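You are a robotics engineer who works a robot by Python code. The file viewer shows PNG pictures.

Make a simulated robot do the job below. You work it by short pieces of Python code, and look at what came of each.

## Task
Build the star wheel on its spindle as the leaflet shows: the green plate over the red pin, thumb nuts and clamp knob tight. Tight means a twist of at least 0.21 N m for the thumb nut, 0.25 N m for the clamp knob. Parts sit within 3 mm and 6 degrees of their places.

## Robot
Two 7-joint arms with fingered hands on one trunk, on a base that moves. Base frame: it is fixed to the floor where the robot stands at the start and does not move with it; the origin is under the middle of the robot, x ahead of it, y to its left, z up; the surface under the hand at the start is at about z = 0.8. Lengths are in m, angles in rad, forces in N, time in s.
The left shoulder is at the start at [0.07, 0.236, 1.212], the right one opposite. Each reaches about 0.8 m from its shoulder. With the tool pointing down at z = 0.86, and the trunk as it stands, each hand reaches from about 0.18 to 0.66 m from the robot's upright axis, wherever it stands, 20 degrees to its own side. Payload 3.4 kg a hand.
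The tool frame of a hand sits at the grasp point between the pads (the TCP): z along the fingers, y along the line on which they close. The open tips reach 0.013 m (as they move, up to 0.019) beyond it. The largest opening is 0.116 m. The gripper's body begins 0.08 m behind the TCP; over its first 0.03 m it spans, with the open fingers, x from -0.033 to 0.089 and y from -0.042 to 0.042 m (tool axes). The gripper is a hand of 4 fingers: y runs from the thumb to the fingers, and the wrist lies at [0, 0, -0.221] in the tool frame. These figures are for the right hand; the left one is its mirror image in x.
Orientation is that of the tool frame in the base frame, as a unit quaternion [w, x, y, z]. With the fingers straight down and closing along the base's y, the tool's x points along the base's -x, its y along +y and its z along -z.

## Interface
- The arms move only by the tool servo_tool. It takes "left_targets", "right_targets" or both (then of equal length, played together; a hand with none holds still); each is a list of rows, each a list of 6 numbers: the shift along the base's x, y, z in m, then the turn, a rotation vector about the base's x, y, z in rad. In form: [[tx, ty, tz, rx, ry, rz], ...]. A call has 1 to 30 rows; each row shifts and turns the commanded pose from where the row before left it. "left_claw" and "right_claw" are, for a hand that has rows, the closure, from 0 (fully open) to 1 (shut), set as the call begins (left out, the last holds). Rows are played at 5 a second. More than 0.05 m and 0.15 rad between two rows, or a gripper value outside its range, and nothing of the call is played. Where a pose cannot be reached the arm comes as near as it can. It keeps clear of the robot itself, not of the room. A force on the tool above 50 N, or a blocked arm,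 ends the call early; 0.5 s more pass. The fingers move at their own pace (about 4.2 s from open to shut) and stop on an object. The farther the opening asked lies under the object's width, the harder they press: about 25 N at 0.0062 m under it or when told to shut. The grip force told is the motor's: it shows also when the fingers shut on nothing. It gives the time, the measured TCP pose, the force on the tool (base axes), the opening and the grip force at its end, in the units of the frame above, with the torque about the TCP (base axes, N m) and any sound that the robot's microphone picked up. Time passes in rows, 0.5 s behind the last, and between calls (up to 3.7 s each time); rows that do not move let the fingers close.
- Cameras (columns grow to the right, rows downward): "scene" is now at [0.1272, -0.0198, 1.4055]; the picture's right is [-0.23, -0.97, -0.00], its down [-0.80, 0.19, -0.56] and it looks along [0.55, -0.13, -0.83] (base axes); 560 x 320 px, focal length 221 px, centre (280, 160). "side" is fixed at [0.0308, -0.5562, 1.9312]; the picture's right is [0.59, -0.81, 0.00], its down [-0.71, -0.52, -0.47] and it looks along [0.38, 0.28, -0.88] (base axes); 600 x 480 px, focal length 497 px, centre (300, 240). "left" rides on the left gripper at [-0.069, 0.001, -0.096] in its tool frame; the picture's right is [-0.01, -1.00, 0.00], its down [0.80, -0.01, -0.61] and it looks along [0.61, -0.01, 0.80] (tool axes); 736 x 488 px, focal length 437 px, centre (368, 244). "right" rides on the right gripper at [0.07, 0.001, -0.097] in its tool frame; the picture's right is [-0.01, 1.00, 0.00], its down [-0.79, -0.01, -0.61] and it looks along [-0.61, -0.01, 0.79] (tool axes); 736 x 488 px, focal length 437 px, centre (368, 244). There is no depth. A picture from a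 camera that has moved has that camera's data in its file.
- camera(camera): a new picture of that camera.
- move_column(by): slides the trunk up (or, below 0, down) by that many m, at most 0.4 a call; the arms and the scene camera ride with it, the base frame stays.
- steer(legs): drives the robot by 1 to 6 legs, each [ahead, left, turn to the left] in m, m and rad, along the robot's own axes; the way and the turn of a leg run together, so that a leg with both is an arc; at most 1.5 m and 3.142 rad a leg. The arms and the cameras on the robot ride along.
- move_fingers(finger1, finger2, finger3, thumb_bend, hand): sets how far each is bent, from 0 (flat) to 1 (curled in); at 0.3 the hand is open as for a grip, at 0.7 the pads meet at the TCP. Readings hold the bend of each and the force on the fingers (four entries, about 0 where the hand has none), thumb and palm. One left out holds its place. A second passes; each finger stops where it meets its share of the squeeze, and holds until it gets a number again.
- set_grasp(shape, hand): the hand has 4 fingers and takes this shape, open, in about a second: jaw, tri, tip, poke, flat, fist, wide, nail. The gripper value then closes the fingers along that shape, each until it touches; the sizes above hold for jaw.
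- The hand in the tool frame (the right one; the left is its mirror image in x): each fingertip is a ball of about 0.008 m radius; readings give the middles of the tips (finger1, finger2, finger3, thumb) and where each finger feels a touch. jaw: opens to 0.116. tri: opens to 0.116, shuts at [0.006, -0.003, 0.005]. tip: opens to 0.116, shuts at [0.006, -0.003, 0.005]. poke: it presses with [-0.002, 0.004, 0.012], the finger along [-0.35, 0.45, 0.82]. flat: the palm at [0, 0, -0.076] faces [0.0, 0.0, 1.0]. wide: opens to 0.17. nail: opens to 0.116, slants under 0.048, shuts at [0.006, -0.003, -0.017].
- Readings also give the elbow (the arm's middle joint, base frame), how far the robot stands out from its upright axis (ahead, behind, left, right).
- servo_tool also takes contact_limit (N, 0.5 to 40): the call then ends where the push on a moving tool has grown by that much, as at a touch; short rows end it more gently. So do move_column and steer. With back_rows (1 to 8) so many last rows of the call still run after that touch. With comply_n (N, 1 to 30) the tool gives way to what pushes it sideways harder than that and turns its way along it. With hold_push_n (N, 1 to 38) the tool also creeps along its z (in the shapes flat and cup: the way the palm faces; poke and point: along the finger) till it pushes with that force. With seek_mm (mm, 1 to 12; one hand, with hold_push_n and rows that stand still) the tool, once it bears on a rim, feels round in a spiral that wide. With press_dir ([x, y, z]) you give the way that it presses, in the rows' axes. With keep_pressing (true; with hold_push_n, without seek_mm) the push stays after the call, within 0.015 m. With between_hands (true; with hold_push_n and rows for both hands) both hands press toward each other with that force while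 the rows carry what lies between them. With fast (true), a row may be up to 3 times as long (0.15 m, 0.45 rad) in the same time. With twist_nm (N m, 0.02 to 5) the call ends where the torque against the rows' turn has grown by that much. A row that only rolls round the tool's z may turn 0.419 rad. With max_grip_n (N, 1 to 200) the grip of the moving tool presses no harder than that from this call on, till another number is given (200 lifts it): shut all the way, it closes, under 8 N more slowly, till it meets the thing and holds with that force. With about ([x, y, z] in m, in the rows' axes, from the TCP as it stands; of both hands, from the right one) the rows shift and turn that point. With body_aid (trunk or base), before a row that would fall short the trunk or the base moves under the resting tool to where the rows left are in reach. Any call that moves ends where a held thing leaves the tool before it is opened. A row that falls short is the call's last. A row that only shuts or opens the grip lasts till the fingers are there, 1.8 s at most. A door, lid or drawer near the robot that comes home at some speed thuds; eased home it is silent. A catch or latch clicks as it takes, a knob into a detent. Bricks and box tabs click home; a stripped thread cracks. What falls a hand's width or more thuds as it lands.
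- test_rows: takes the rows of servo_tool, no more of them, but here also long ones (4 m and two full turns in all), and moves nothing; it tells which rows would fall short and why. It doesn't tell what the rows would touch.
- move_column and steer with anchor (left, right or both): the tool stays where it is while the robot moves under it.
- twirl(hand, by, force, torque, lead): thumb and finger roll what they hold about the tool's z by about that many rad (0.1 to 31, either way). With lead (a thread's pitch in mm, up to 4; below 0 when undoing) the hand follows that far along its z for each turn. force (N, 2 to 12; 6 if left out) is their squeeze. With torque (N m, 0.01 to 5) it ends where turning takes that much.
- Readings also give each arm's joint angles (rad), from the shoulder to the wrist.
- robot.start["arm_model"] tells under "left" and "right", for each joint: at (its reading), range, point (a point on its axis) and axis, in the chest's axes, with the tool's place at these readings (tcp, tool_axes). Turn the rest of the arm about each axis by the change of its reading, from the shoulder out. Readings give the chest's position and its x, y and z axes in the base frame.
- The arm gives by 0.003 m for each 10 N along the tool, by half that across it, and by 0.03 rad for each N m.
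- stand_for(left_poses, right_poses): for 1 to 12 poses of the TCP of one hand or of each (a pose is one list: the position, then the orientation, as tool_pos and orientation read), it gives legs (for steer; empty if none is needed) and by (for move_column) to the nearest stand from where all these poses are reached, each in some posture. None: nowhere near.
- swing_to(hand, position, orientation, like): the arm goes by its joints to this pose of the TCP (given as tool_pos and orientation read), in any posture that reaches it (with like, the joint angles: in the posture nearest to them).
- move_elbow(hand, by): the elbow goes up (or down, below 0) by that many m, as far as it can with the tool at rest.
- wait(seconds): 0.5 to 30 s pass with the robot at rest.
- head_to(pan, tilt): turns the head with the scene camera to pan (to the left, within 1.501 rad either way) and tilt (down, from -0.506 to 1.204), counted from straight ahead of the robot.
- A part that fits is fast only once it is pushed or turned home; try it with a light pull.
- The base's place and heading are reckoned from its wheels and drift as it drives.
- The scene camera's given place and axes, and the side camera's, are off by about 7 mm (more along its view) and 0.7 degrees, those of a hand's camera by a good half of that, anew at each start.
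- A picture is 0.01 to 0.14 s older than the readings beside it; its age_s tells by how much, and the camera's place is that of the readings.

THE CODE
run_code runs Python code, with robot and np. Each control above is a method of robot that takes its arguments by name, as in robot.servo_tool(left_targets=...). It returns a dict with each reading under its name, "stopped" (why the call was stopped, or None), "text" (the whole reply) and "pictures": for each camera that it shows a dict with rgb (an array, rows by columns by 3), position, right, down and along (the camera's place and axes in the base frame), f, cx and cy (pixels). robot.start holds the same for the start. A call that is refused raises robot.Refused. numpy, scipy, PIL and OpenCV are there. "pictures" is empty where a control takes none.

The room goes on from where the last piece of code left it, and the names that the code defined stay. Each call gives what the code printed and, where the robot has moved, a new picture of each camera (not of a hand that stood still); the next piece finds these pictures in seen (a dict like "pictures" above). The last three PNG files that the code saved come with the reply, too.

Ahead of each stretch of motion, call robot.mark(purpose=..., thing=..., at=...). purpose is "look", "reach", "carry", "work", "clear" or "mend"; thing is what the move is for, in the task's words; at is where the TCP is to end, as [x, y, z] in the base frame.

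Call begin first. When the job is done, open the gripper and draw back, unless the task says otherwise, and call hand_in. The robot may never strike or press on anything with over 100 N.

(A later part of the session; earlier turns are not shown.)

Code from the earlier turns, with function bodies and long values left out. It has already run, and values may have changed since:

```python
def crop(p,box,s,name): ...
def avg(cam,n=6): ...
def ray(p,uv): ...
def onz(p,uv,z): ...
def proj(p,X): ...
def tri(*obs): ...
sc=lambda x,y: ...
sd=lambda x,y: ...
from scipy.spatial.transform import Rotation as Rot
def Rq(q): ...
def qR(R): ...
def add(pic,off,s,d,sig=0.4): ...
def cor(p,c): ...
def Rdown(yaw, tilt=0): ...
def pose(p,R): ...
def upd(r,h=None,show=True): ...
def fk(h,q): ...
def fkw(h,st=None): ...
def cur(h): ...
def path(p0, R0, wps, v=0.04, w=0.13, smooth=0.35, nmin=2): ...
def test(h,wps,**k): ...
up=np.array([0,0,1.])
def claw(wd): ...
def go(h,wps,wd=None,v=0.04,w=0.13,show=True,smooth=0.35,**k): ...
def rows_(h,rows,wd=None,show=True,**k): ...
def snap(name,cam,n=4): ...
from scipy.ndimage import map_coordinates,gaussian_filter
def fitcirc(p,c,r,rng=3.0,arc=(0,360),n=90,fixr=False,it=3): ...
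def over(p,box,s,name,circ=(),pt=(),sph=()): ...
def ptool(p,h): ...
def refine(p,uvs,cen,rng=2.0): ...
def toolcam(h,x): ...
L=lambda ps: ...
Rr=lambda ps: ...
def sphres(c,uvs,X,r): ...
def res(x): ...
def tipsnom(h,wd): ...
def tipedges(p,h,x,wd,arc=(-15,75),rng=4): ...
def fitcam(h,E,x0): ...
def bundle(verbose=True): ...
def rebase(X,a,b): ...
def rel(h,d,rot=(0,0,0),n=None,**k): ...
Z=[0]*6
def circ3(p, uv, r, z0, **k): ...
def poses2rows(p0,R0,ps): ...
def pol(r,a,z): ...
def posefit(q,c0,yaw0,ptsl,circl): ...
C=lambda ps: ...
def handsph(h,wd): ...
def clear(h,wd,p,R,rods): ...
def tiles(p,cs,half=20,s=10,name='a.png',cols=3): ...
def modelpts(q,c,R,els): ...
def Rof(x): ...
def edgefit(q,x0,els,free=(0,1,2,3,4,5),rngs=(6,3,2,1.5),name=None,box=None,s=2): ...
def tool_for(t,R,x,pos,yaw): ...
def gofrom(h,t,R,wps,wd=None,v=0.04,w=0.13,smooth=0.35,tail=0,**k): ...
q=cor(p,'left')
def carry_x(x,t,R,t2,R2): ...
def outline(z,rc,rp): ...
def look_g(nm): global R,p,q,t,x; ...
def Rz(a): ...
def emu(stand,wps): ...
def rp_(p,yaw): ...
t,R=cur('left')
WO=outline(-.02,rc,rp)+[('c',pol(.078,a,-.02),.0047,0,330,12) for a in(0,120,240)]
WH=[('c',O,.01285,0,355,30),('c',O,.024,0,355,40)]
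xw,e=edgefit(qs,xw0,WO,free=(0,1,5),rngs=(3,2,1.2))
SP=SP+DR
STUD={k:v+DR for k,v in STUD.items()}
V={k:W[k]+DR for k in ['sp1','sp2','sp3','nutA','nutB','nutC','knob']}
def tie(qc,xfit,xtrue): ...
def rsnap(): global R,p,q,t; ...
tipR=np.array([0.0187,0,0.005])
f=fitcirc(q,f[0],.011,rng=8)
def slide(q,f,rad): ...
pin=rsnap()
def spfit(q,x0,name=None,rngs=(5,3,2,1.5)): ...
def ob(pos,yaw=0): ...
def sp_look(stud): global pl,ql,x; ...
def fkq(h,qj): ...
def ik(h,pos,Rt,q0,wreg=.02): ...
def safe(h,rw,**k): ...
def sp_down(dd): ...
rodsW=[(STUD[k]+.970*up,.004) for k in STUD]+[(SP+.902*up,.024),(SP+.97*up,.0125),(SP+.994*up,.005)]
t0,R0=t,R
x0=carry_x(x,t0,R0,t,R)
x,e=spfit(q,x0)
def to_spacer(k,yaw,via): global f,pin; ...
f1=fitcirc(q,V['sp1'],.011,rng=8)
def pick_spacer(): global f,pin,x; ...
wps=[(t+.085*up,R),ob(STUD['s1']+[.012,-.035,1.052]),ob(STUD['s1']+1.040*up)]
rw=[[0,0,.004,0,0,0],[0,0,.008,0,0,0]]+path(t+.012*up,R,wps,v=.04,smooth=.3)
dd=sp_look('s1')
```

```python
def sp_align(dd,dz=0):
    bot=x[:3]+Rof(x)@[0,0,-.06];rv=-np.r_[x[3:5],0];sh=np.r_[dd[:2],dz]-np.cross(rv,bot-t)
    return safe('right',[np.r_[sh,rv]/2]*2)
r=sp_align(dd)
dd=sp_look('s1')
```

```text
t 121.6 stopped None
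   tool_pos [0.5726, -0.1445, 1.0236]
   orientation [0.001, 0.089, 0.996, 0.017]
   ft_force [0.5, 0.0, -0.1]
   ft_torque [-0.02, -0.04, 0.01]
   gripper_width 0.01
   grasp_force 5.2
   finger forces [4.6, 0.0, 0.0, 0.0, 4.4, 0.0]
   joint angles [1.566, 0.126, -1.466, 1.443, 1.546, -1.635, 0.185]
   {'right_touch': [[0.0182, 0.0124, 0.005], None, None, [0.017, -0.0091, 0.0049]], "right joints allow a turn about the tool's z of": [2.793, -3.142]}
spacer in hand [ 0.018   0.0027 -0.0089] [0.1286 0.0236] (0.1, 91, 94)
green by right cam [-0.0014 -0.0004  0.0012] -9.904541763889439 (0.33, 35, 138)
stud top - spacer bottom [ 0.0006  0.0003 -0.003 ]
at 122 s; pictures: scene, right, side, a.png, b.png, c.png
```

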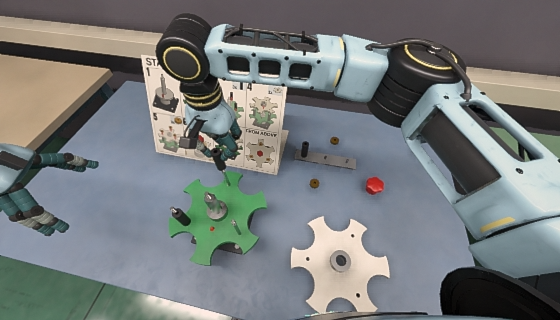

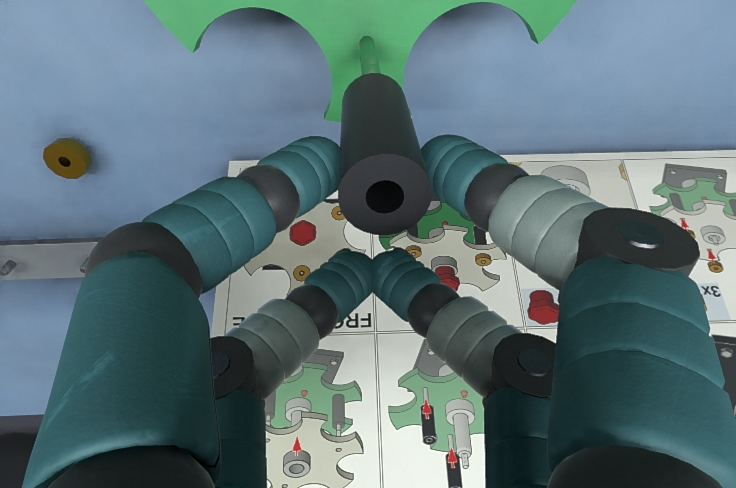

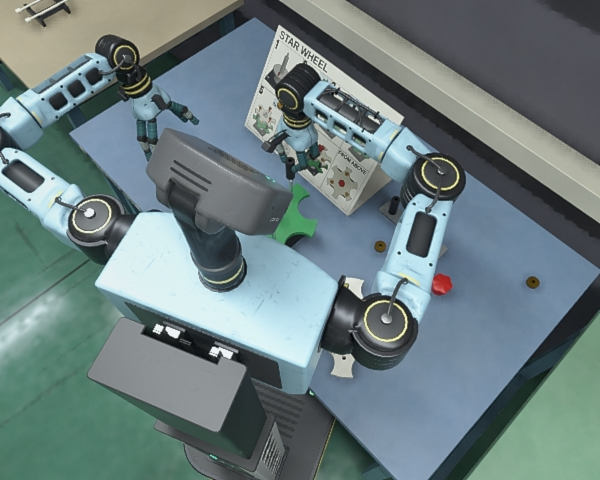

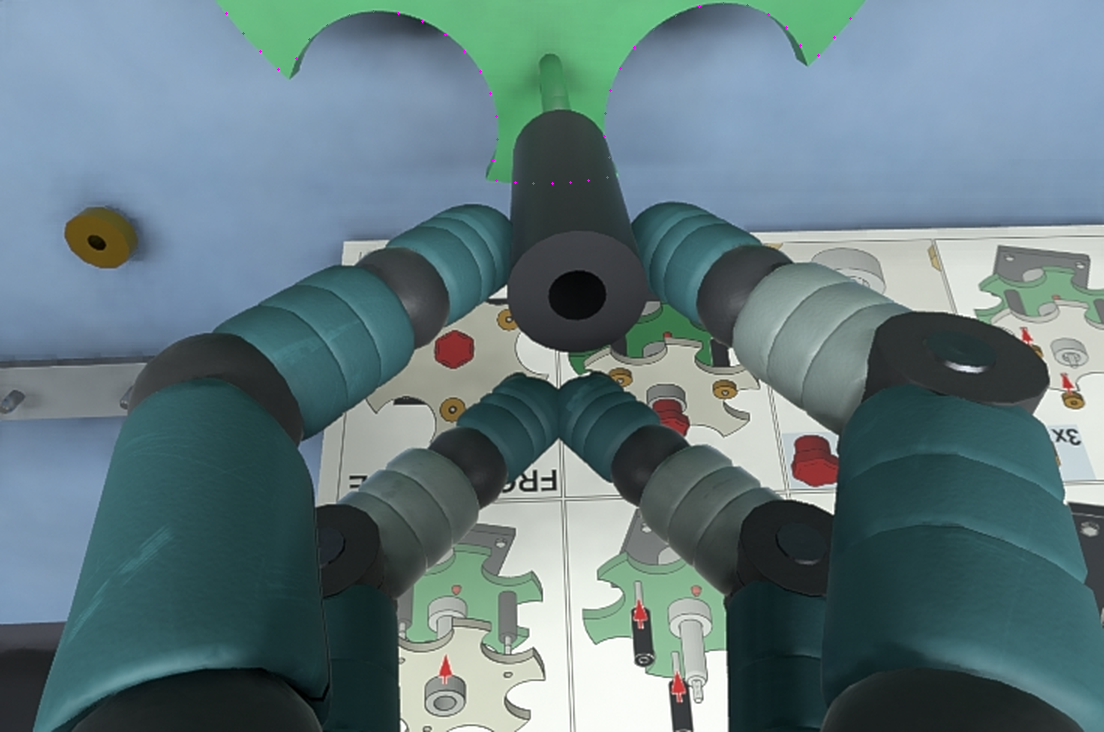

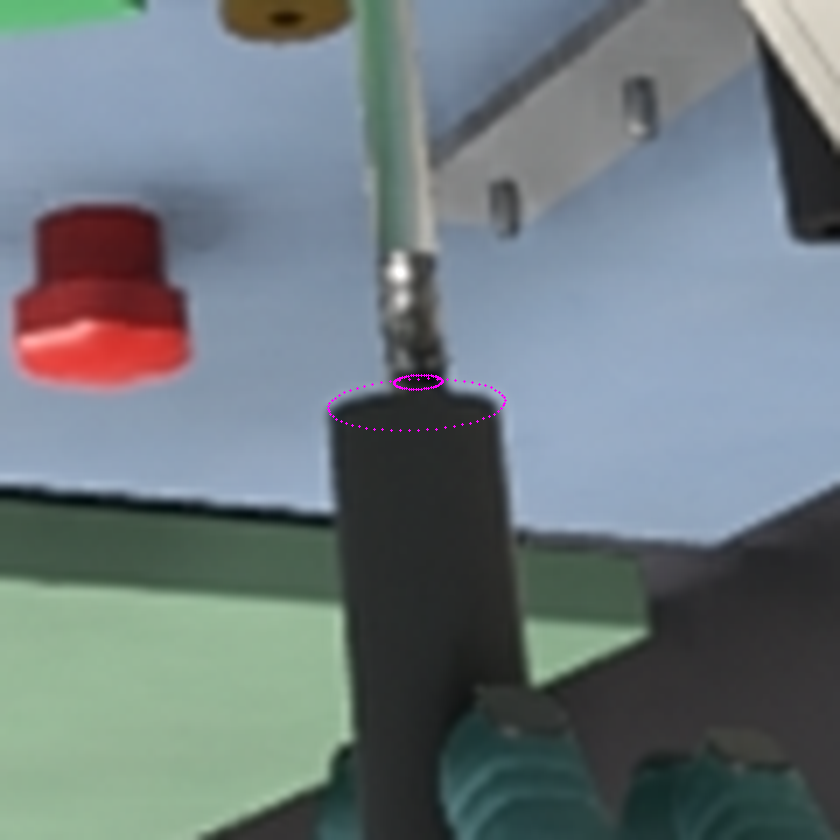

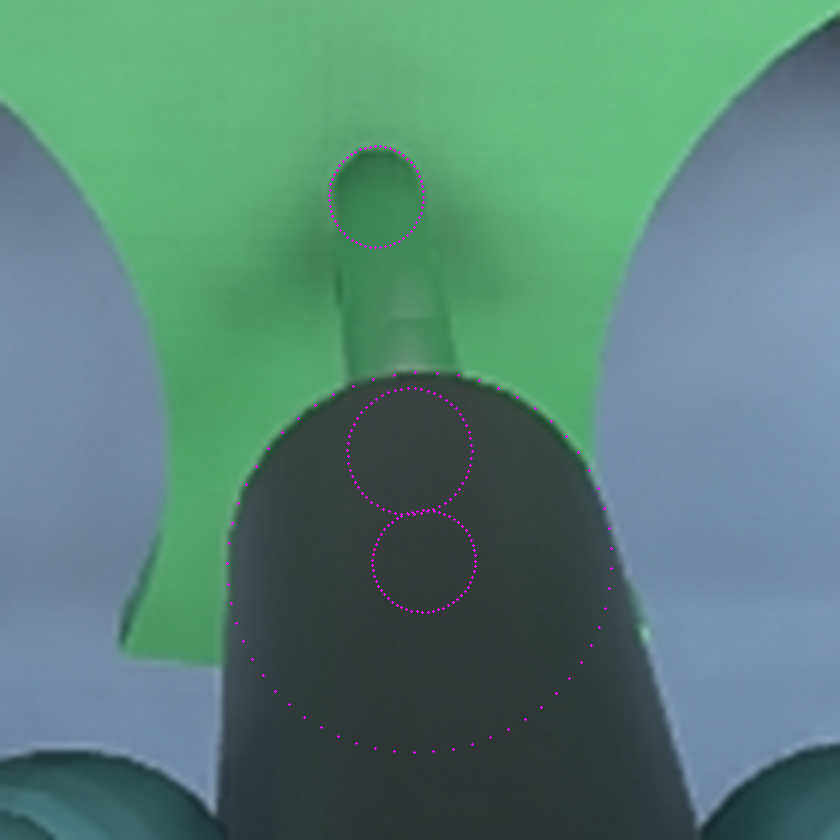

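```python
def sp_down(dd):
    bot=x[:3]+Rof(x)@[0,0,-.06];rv=-np.r_[x[3:5],0];sh=np.r_[dd[:2],0]-np.cross(rv,bot-t)
    tot=-dd[2]+.088+.002
    rw=[np.r_[sh-.001*up,rv]]+[[0,0,-.004,0,0,0]]*4+[[0,0,-(tot-.017-.009)/5,0,0,0]]*5+[[0,0,-.003,0,0,0]]*3
    return safe('right',rw,contact_limit=6)
def sp_check():
    global x
    t0,R0=t,R;rsnap();x0=carry_x(x,t0,R0,t,R);x0[5]=0
    x,e=spfit(q,x0);print('spacer',x[:3],R.T@(x[:3]-t),np.degrees(x[3:5]),e)
    crop(avg('left',3),(220,150,520,450),3,'a.png')
r=sp_down(dd)
sp_check()
```

```text
t 126.3 stopped None
   tool_pos [0.5737, -0.1425, 0.931]
   orientation [-0.001, 0.089, 0.996, 0.017]
   ft_force [0.4, 0.8, 1.2]
   ft_torque [0.02, 0.06, 0.02]
   gripper_width 0.0096
   grasp_force 4.6
   finger forces [4.6, 0.1, 0.0, 0.1, 4.0, 0.0]
   joint angles [1.428, 0.117, -1.587, 1.417, 1.431, -1.482, 0.173]
   {'right_touch': [[0.0179, 0.0125, 0.003], None, None, [0.0171, -0.0091, 0.0052]], "right joints allow a turn about the tool's z of": [2.793, -3.142]}
spacer [ 0.556  -0.1382  0.943 ] [ 0.0173  0.0017 -0.009 ] [ 0.7659 -0.3297] (0.11, 87, 94)
at 126 s; pictures: scene, right, side, a.png
```

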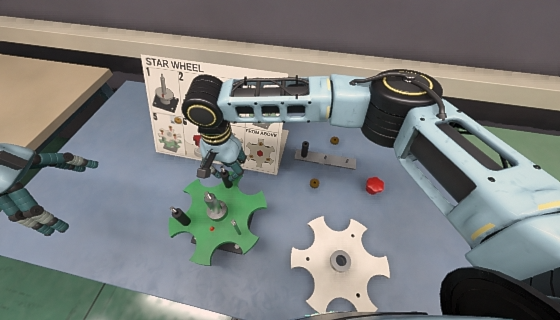

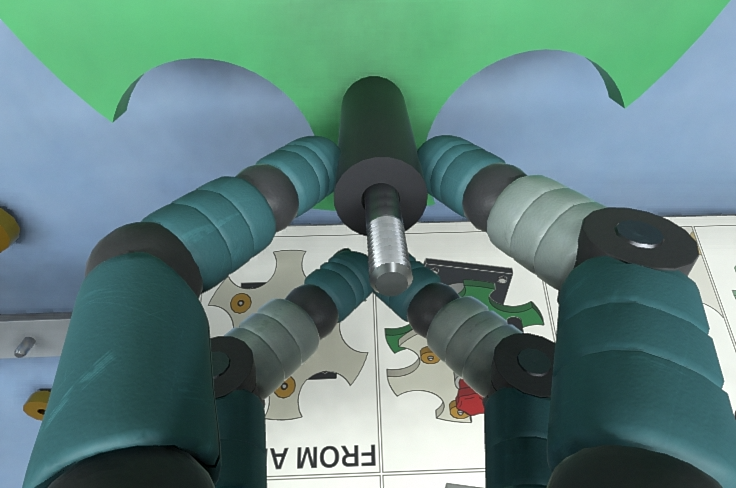

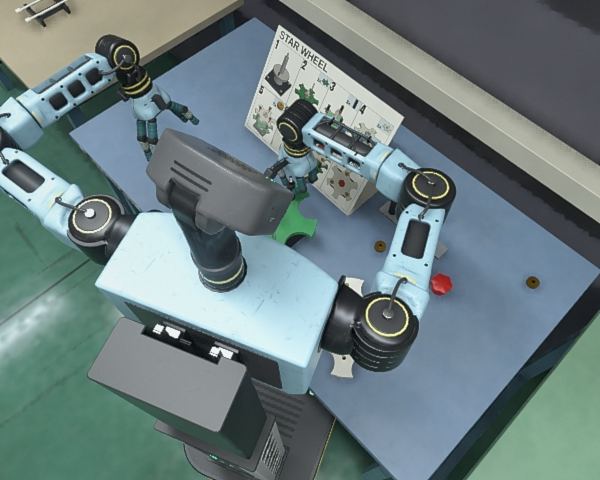

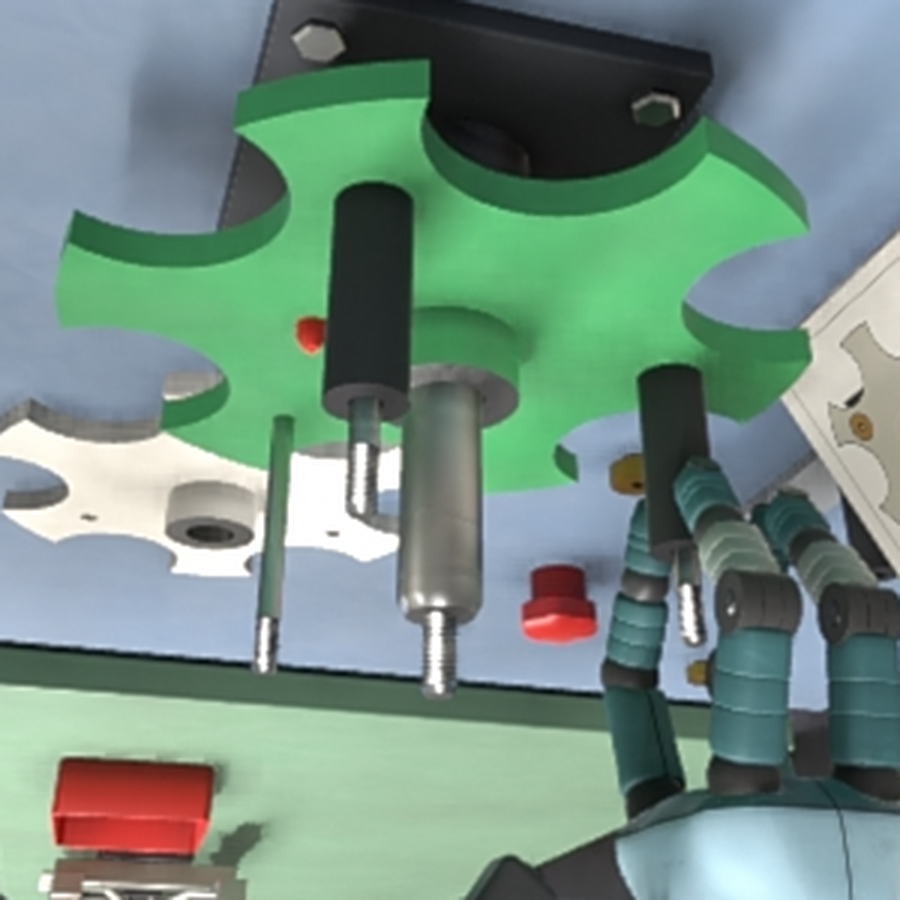

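```python
V['sp1']=np.array([.7143,-.3487,.869])
def to_spacer(k,yaw,via,pre):
    global f,pin
    robot.mark(purpose='clear',thing='spacer',at=[float(v) for v in t+.08*up])
    rows_('right',[Z]*4,wd=0.034,show=False)
    robot.mark(purpose='reach',thing='spacer',at=[float(v) for v in rp_(V[k]-.013*up,yaw)[0]])
    rsnap()
    rw=path(t,R,[(t+.08*up,R)]+via+[rp_(V[k]+pre,yaw),rp_(V[k]+.018*up,yaw)],v=.04,smooth=.3)
    safe('right',rw)
    pin=rsnap();f=fitcirc(q,V[k],.011,rng=9);print(f,pin,R.T@(slide(q,f,.01097)-pin))
to_spacer('sp1',-45,[rp_((.61,-.31,.975),-38)],[-.02,-.006,.045])
```

```text
t 131.5 stopped None
   tool_pos [0.7277, -0.3619, 0.8903]
   orientation [0.0, 0.381, 0.925, -0.003]
   ft_force [0.6, 0.0, 0.0]
   ft_torque [0.04, 0.0, -0.03]
   gripper_width 0.0349
   grasp_force 0.1
   finger forces [0.0, 0.0, 0.0, 0.1, 0.0, 0.0]
   joint angles [1.363, 0.627, -1.567, 1.337, 1.429, -1.421, 0.195]
   {"right joints allow a turn about the tool's z of": [2.793, -3.142]}
(array([ 0.7156, -0.3475,  0.869 ]), 0.01099, 3e-05) [ 0.7167 -0.347   0.8867] [ 0.0005 -0.0009  0.0175]
at 132 s; pictures: scene, right, side
```

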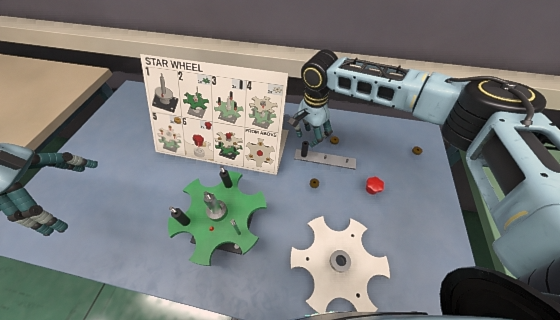

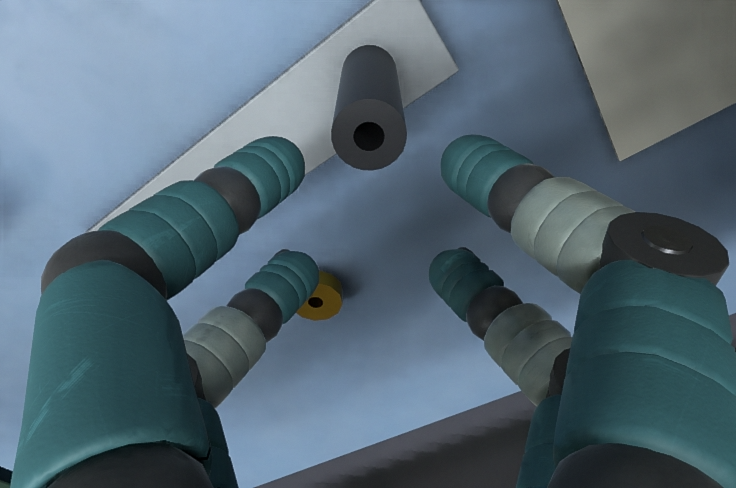

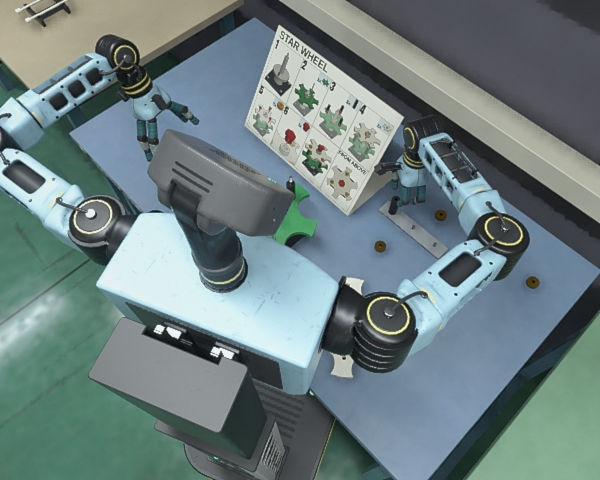

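```python
def spinit():
    g=gaussian_filter(q['rgb'].astype(float).mean(2),7)[165:225,340:405];j,i=np.unravel_index(g.argmin(),g.shape)
    c=onz(q,(340+i+.5,165+j+.5),(t+R@tipR)[2]+.0135)
    return spfit(q,np.r_[c,0,0,0],rngs=(8,5,3,2,1.5))
def pick_spacer():
    global pin,f,x
    d=slide(q,f,.01097)-.013*up-pin
    rows_('right',[np.r_[d[:2]*.6,d[2]*.3,0,0,0],np.r_[d[:2]*.4,d[2]*.45,0,0,0],np.r_[0,0,d[2]*.25,0,0,0]],show=False)
    pin=rsnap();f=fitcirc(q,f[0],.011,rng=9);d=slide(q,f,.01097)-pin;print(f,R.T@d)
    assert np.linalg.norm(d[:2])<.004 and f[2]<.0002
    r=rows_('right',[np.r_[d[:2]*.6,0,0,0,0]]+[Z]*5,wd=0.0,max_grip_n=10)
    pin=rsnap();x,e=spinit();print(x[:3],np.degrees(x[3:]),e,R.T@(x[:3]-t))
    assert r['right_grasp_force']>4 and e[0]<.2 and e[1]>75
pick_spacer()
robot.mark(purpose='carry',thing='spacer',at=[float(v) for v in rp_(STUD['s2']+.929*up,35)[0]])
wps=[(t+.05*up,R),ob((.62,-.335,.975),8),ob(STUD['s2']+[.025,-.025,1.056],75),ob(STUD['s2']+1.039*up,80)]
rw=[[0,0,.004,0,0,0],[0,0,.008,0,0,0]]+path(t+.012*up,R,wps,v=.04,w=.14,smooth=.3)
r=safe('right',rw)
dd=sp_look('s2')
```

```text
(array([ 0.7146, -0.3469,  0.869 ]), 0.01101, 3e-05) [-0.0007  0.0006 -0.0128]
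t 136.3 stopped None
   tool_pos [0.727, -0.363, 0.8599]
   orientation [0.0, 0.381, 0.925, -0.003]
   ft_force [0.4, 0.5, -0.6]
   ft_torque [-0.04, -0.01, 0.01]
   gripper_width 0.01
   grasp_force 9.9
   finger forces [9.0, 0.1, 0.0, 0.0, 9.0, 0.0]
   joint angles [1.307, 0.607, -1.58, 1.3, 1.398, -1.365, 0.185]
   {'left_mean force': [-0.03, 0.04, -0.34], 'right_mean force': [0.11, -0.09, 0.13], 'right_touch': [[0.0178, 0.0109, 0.004], None, None, [0.019, -0.0088, 0.0039]], "right joints allow a turn about the tool's z of": [2.793, -3.142]}
[ 0.7156 -0.3465  0.8696] [-0.4301  1.1903  0.    ] (0.1, 93, 94) [ 0.0177  0.0012 -0.0083]
t 140.5 stopped None
   tool_pos [0.4472, -0.178, 1.0311]
   orientation [0.002, -0.302, 0.953, 0.009]
   ft_force [-0.4, 0.2, 0.5]
   ft_torque [0.02, 0.01, 0.0]
   gripper_width 0.01
   grasp_force 9.7
   finger forces [9.0, 0.1, 0.0, 0.1, 9.0, 0.0]
   joint angles [1.578, 0.169, -1.461, 1.911, 1.604, -1.655, -0.18]
   {'right_touch': [[0.0173, 0.0108, 0.0031], None, None, [0.019, -0.009, 0.0041]], "right joints allow a turn about the tool's z of": [3.142, -2.793]}
spacer in hand [ 0.0176  0.0012 -0.0082] [-0.1232  0.1714] (0.1, 93, 94)
green by right cam [-0.0013  0.0003  0.0009] -9.903616495565922 (0.3, 96, 138)
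stud top - spacer bottom [-0.002   0.0013 -0.008 ]
at 140 s; pictures: scene, right, side, a.png, b.png, c.png
```

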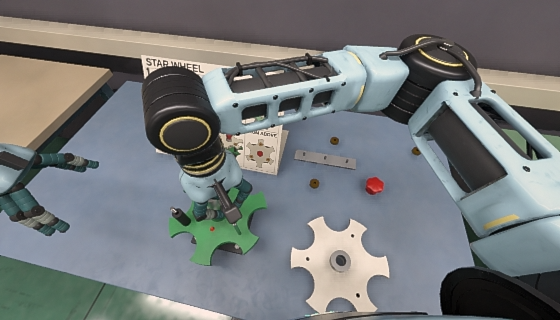

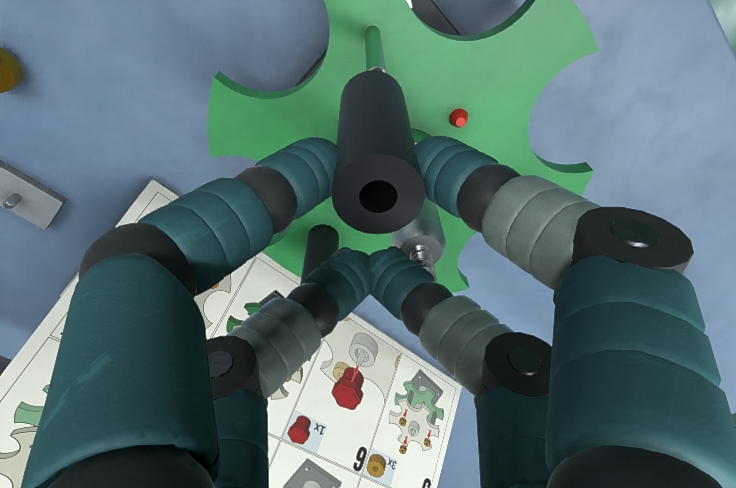

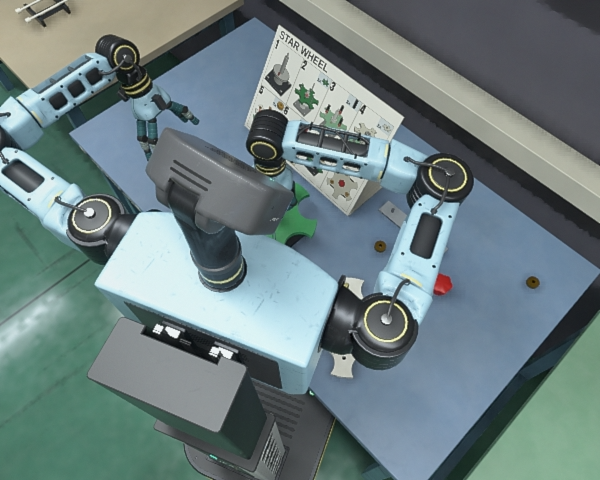

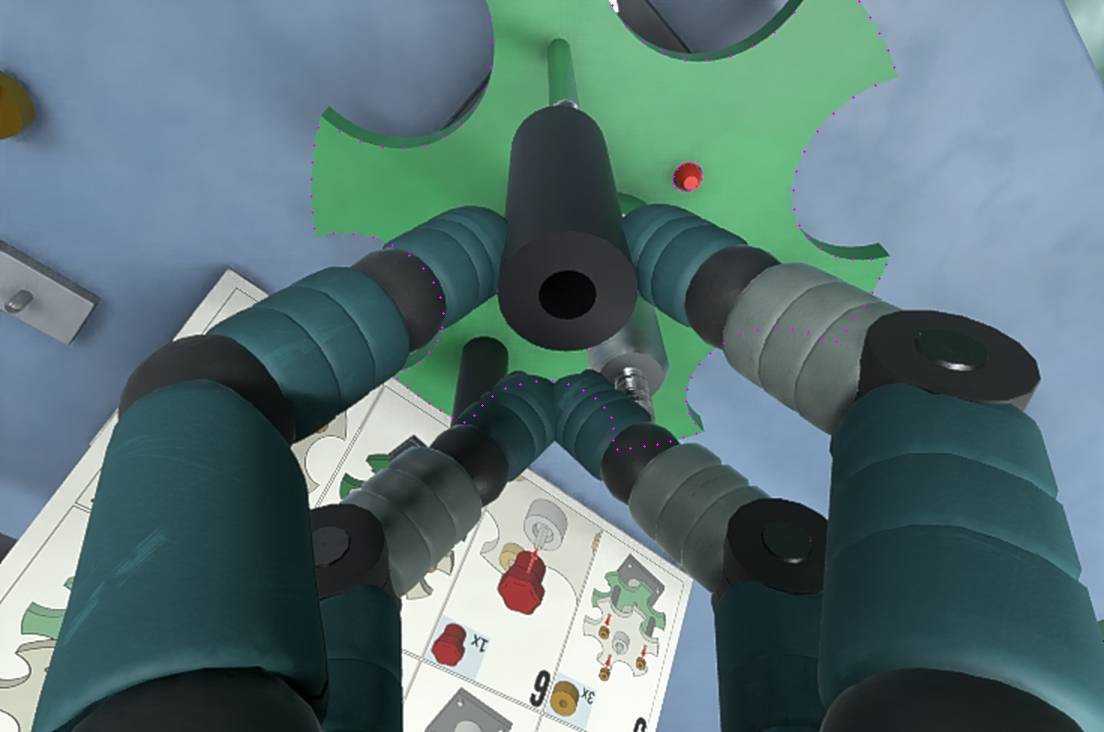

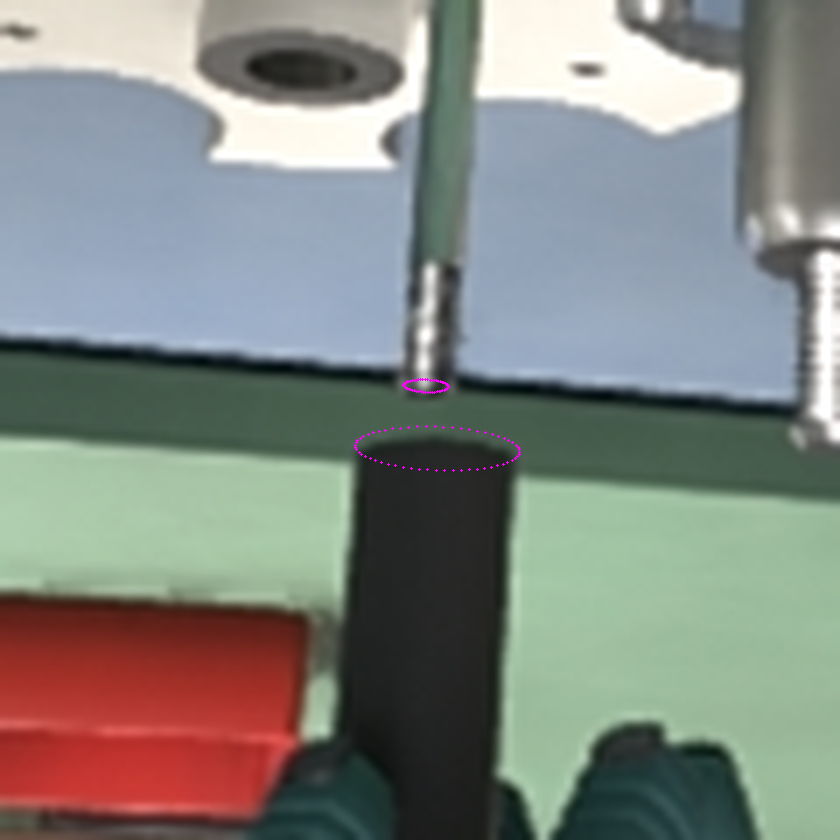

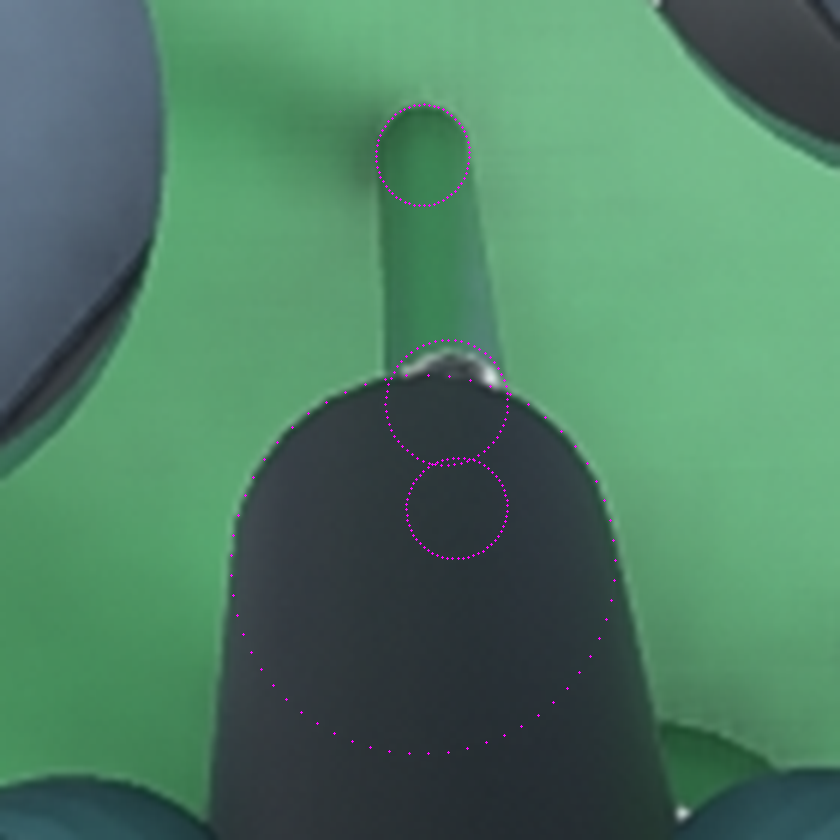

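```python
r=sp_align(np.array([-.0018,.0013,0]),-.004)
dd=sp_look('s2')
if np.linalg.norm(dd[:2])<.0015:
    r=sp_down(dd);sp_check()
```

```text
t 141.9 stopped None
   tool_pos [0.4454, -0.175, 1.0263]
   orientation [0.003, -0.302, 0.953, 0.01]
   ft_force [0.3, -0.5, -0.1]
   ft_torque [-0.02, 0.0, 0.0]
   gripper_width 0.0104
   grasp_force 10.2
   finger forces [9.0, 0.0, 0.0, 0.0, 9.1, 0.0]
   joint angles [1.571, 0.168, -1.468, 1.916, 1.593, -1.648, -0.173]
   {'right_touch': [[0.0182, 0.0112, 0.0041], None, None, [0.0188, -0.0104, 0.0042]], "right joints allow a turn about the tool's z of": [3.142, -2.793]}
spacer in hand [ 0.0177  0.0006 -0.0083] [0.9918 0.6984] (0.09, 91, 94)
green by right cam [-0.0017 -0.0013  0.0028] -9.931914078560252 (0.31, 95, 138)
stud top - spacer bottom [-0.0001 -0.0008 -0.0041]
t 146.6 stopped None
   tool_pos [0.4447, -0.1768, 0.9325]
   orientation [0.008, -0.301, 0.954, 0.0]
   ft_force [1.2, 2.6, 1.5]
   ft_torque [-0.01, 0.04, -0.01]
   gripper_width 0.0104
   grasp_force 9.8
   finger forces [9.9, 0.1, 0.1, 0.1, 8.9, 0.0]
   joint angles [1.45, 0.154, -1.66, 1.901, 1.403, -1.511, -0.164]
   {'right_touch': [[0.0184, 0.0116, 0.0041], None, None, [0.0191, -0.0101, 0.0043]], "right joints allow a turn about the tool's z of": [3.316, -2.793]}
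spacer [ 0.4286 -0.1854  0.9443] [ 0.0174  0.0006 -0.0085] [ 0.0391 -0.1418] (0.12, 83, 94)
at 147 s; pictures: scene, right, side, b.png, c.png, a.png
```

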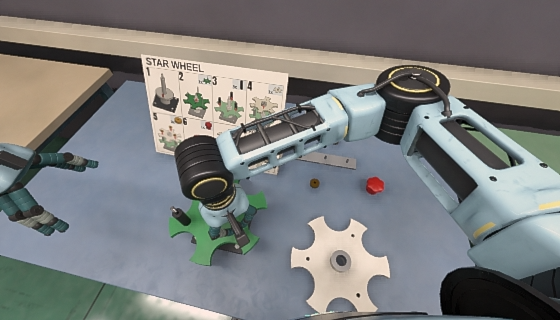

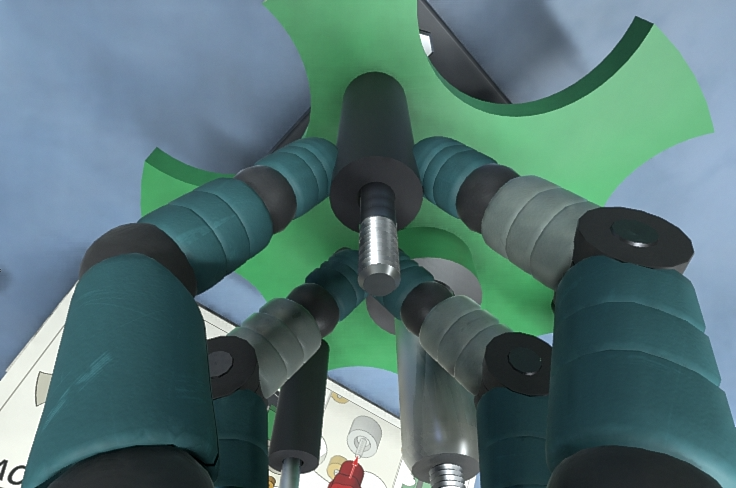

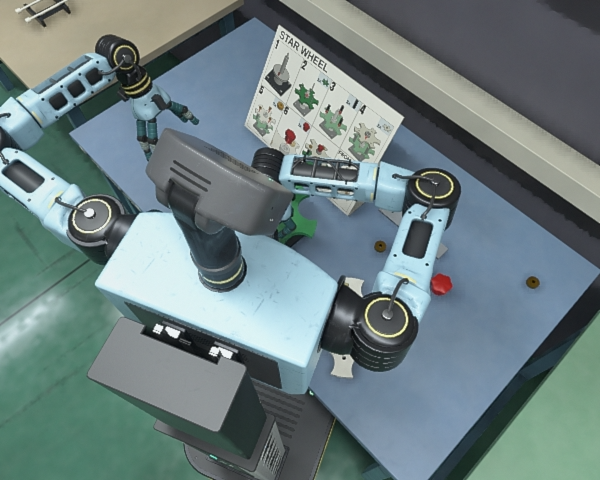

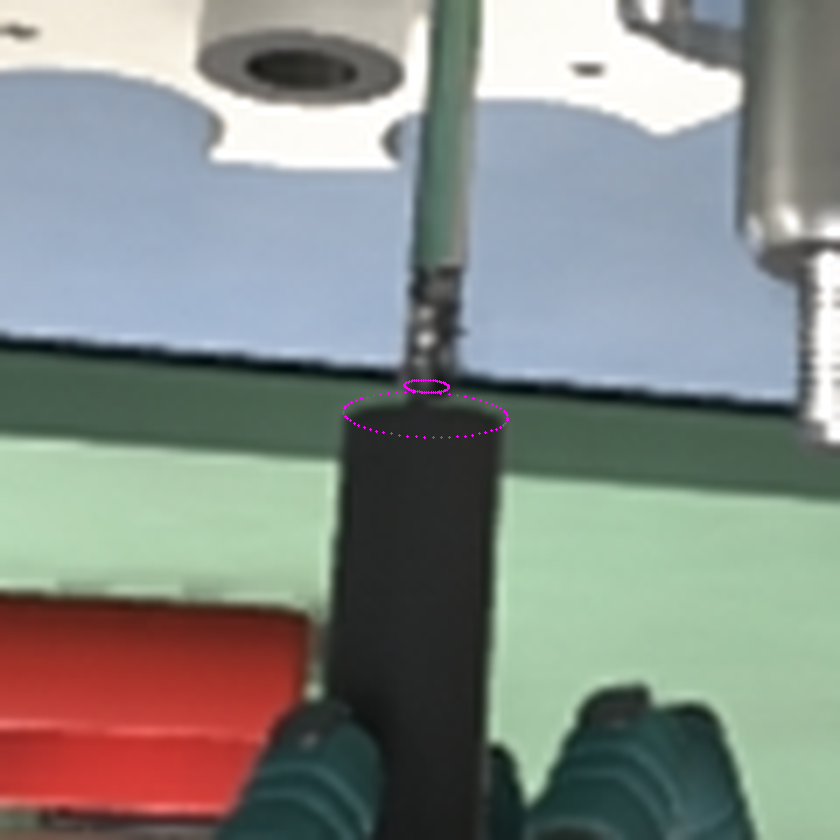

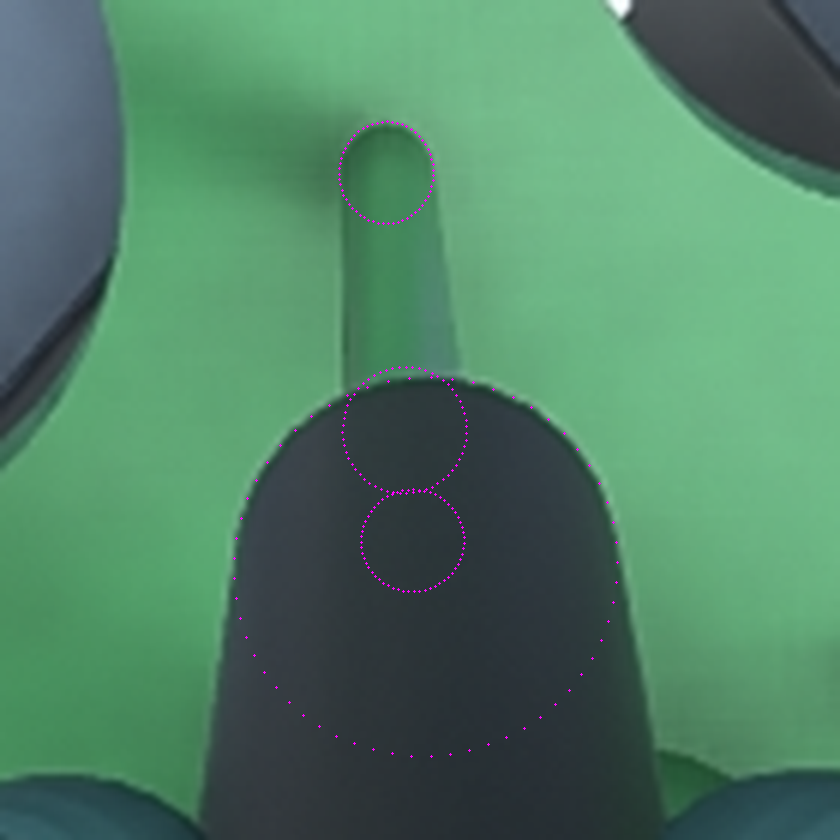

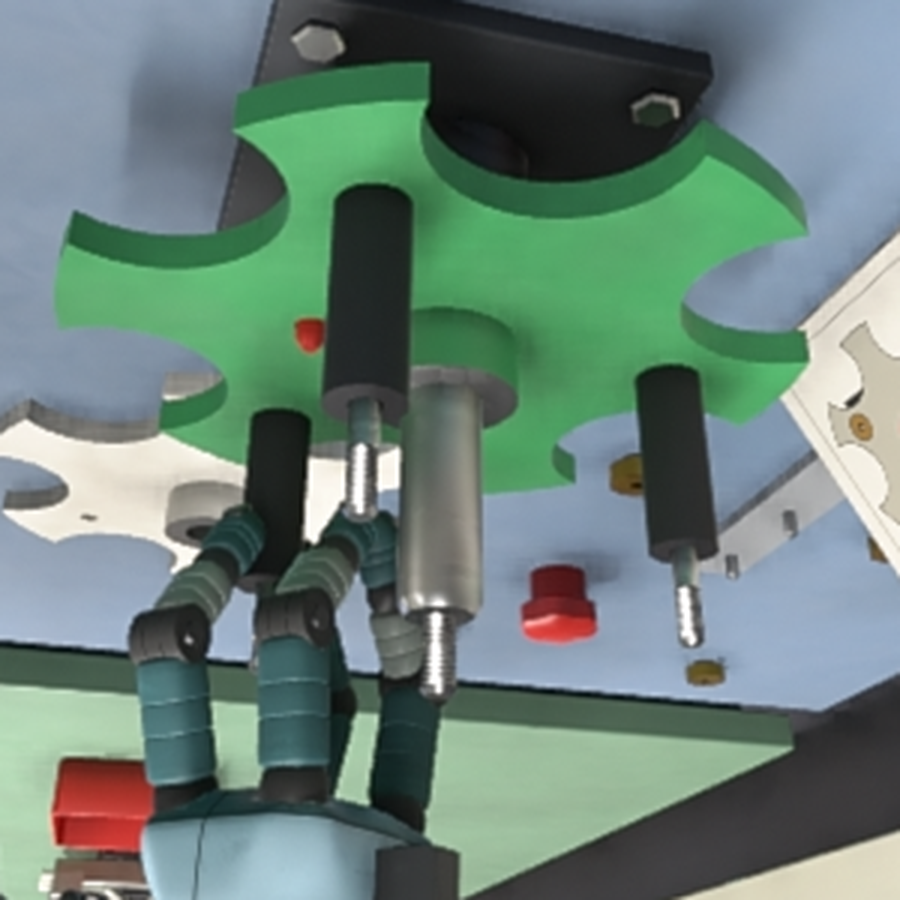

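```python
WHp=np.r_[xw[:2],.8235]
def rpt(p_,yaw,tilt): Rk=Rdown(yaw,-tilt);return (np.array(p_)-Rk@tipR,Rk)
def test2(h,wps):
    rows=[];p0,R0=cur(h)
    for p_,R_ in wps:
        rows.append([float(v) for v in np.r_[np.array(p_)-p0,Rot.from_matrix(R_@R0.T).as_rotvec()]]);p0,R0=np.array(p_),R_
    return robot.test_rows(**{h+'_targets':rows})['text'].split('\n')[0][:200]
for yaw,tilt in [(35,0),(0,0),(-30,0),(-90,15),(-90,25),(-120,20)]:
    wps=[(t+.08*up,R),rpt(WHp+[.02,.06,.07],yaw,tilt),rpt(WHp+.03*up,yaw,tilt),rpt(WHp,yaw,tilt),rpt(WHp+.03*up,yaw,tilt),rpt(WHp+[.07,.04,.195],yaw+8,tilt),rpt(SP+1.025*up,yaw+23,tilt),rpt(SP+.963*up,yaw+23,tilt)]
    print(yaw,tilt,wps[3][1][:,2],test2('right',wps))
```

```text
35 0 [ 0.  0. -1.] right hand would fall short: row 3, 4, 5, 6 (row 3: joint 4 at its end (1 is at the shoulder); short by 0.062 m and 0.0 rad; another posture of the arm reaches the last pose; with body_aid the robot l
0 0 [ 0.  0. -1.] right hand would fall short: row 3, 4, 5, 6 (row 3: joint 4 at its end (1 is at the shoulder); short by 0.072 m and 0.0 rad; another posture of the arm reaches the last pose; with body_aid the robot l
-30 0 [ 0.  0. -1.] right hand would fall short: row 2, 3, 4, 5, 6 (row 2: joint 4 at its end (1 is at the shoulder); short by 0.016 m and 0.07 rad; another posture of the arm reaches the last pose; with body_aid the rob
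-90 15 [ 0.     -0.2588 -0.9659] right hand would fall short: row 3, 5, 6 (row 3: joint 4 at its end (1 is at the shoulder); short by 0.036 m and 0.0 rad; another posture of the arm reaches the last pose; with body_aid the robot look
-90 25 [ 0.     -0.4226 -0.9063] every row is in reach
-120 20 [-0.171  -0.2962 -0.9397] every row is in reach
at 147 s; pictures: scene, side
```

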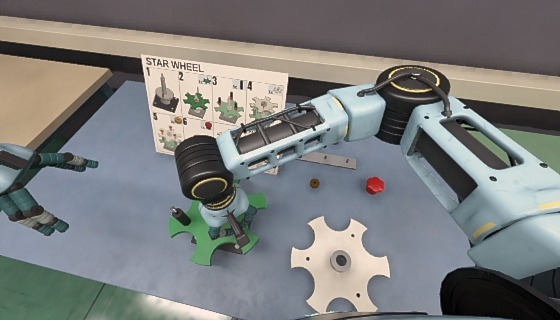

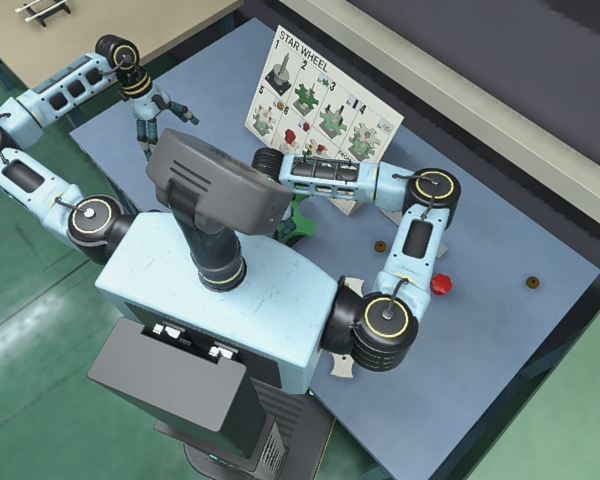

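```python
YW,TW=-100,25
robot.mark(purpose='clear',thing='spacer',at=[float(v) for v in t+.08*up])
rows_('right',[Z]*4,wd=0.034,show=False)
robot.mark(purpose='reach',thing='white plate',at=[float(v) for v in rpt(WHp,YW,TW)[0]])
rsnap()
rw=path(t,R,[(t+.085*up,R),rpt((.43,-.30,.98),-35,12),rpt(WHp+.032*up,YW,TW)],v=.04,w=.148,smooth=.3)
pp,RR=t.copy(),R.copy()
for x_ in rw[:14]:
    pp=pp+x_[:3];RR=Rot.from_rotvec(x_[3:]).as_matrix()@RR;print(pp,clear('right',.062,pp,RR,rodsW).min().round(4))
r=safe('right',rw,wd=0.062)
pin=rsnap()
xw[2]=.8324
x,e=edgefit(q,xw,WO+WH,free=(0,1,2,5),rngs=(10,5,2,1.5),name='a.png',s=1.5);print(x[:3],np.degrees(x[3:]),e,pin)
```

```text
[ 0.4431 -0.1764  0.9488] 0.0249
[ 0.4431 -0.1764  0.9806] 0.0254
[ 0.4432 -0.1797  1.0113] 0.0346
[ 0.4433 -0.1933  1.0142] 0.035
[ 0.4434 -0.2092  1.0108] 0.0284
[ 0.4435 -0.225   1.0073] 0.0228
[ 0.4436 -0.2409  1.0038] 0.0217
[ 0.4437 -0.2568  1.0004] 0.0272
[ 0.4439 -0.2727  0.9969] 0.0381
[ 0.444  -0.2885  0.9934] 0.0512
[ 0.4438 -0.3044  0.9894] 0.0653
[ 0.4394 -0.3209  0.9787] 0.0773
[ 0.4321 -0.3376  0.9633] 0.0875
[ 0.4249 -0.3544  0.9479] 0.09
t 152.9 stopped None
   tool_pos [0.3885, -0.4431, 0.8678]
   orientation [0.143, 0.747, 0.628, -0.166]
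   ft_force [0.9, 0.2, 0.1]
   ft_torque [-0.03, -0.01, 0.02]
   gripper_width 0.0608
   grasp_force 0.1
   finger forces [0.1, 0.1, 0.1, 0.0, 0.0, 0.0]
   joint angles [1.36, 0.684, -2.023, 2.419, 1.286, -1.672, 2.257]
   {"right joints allow a turn about the tool's z of": [0.698, -5.236]}
[ 0.3888 -0.4271  0.8327] [ 0.      0.     86.6295] (0.21, 142, 232) [ 0.3909 -0.427   0.8556]
at 153 s; pictures: scene, right, side, a.png
```

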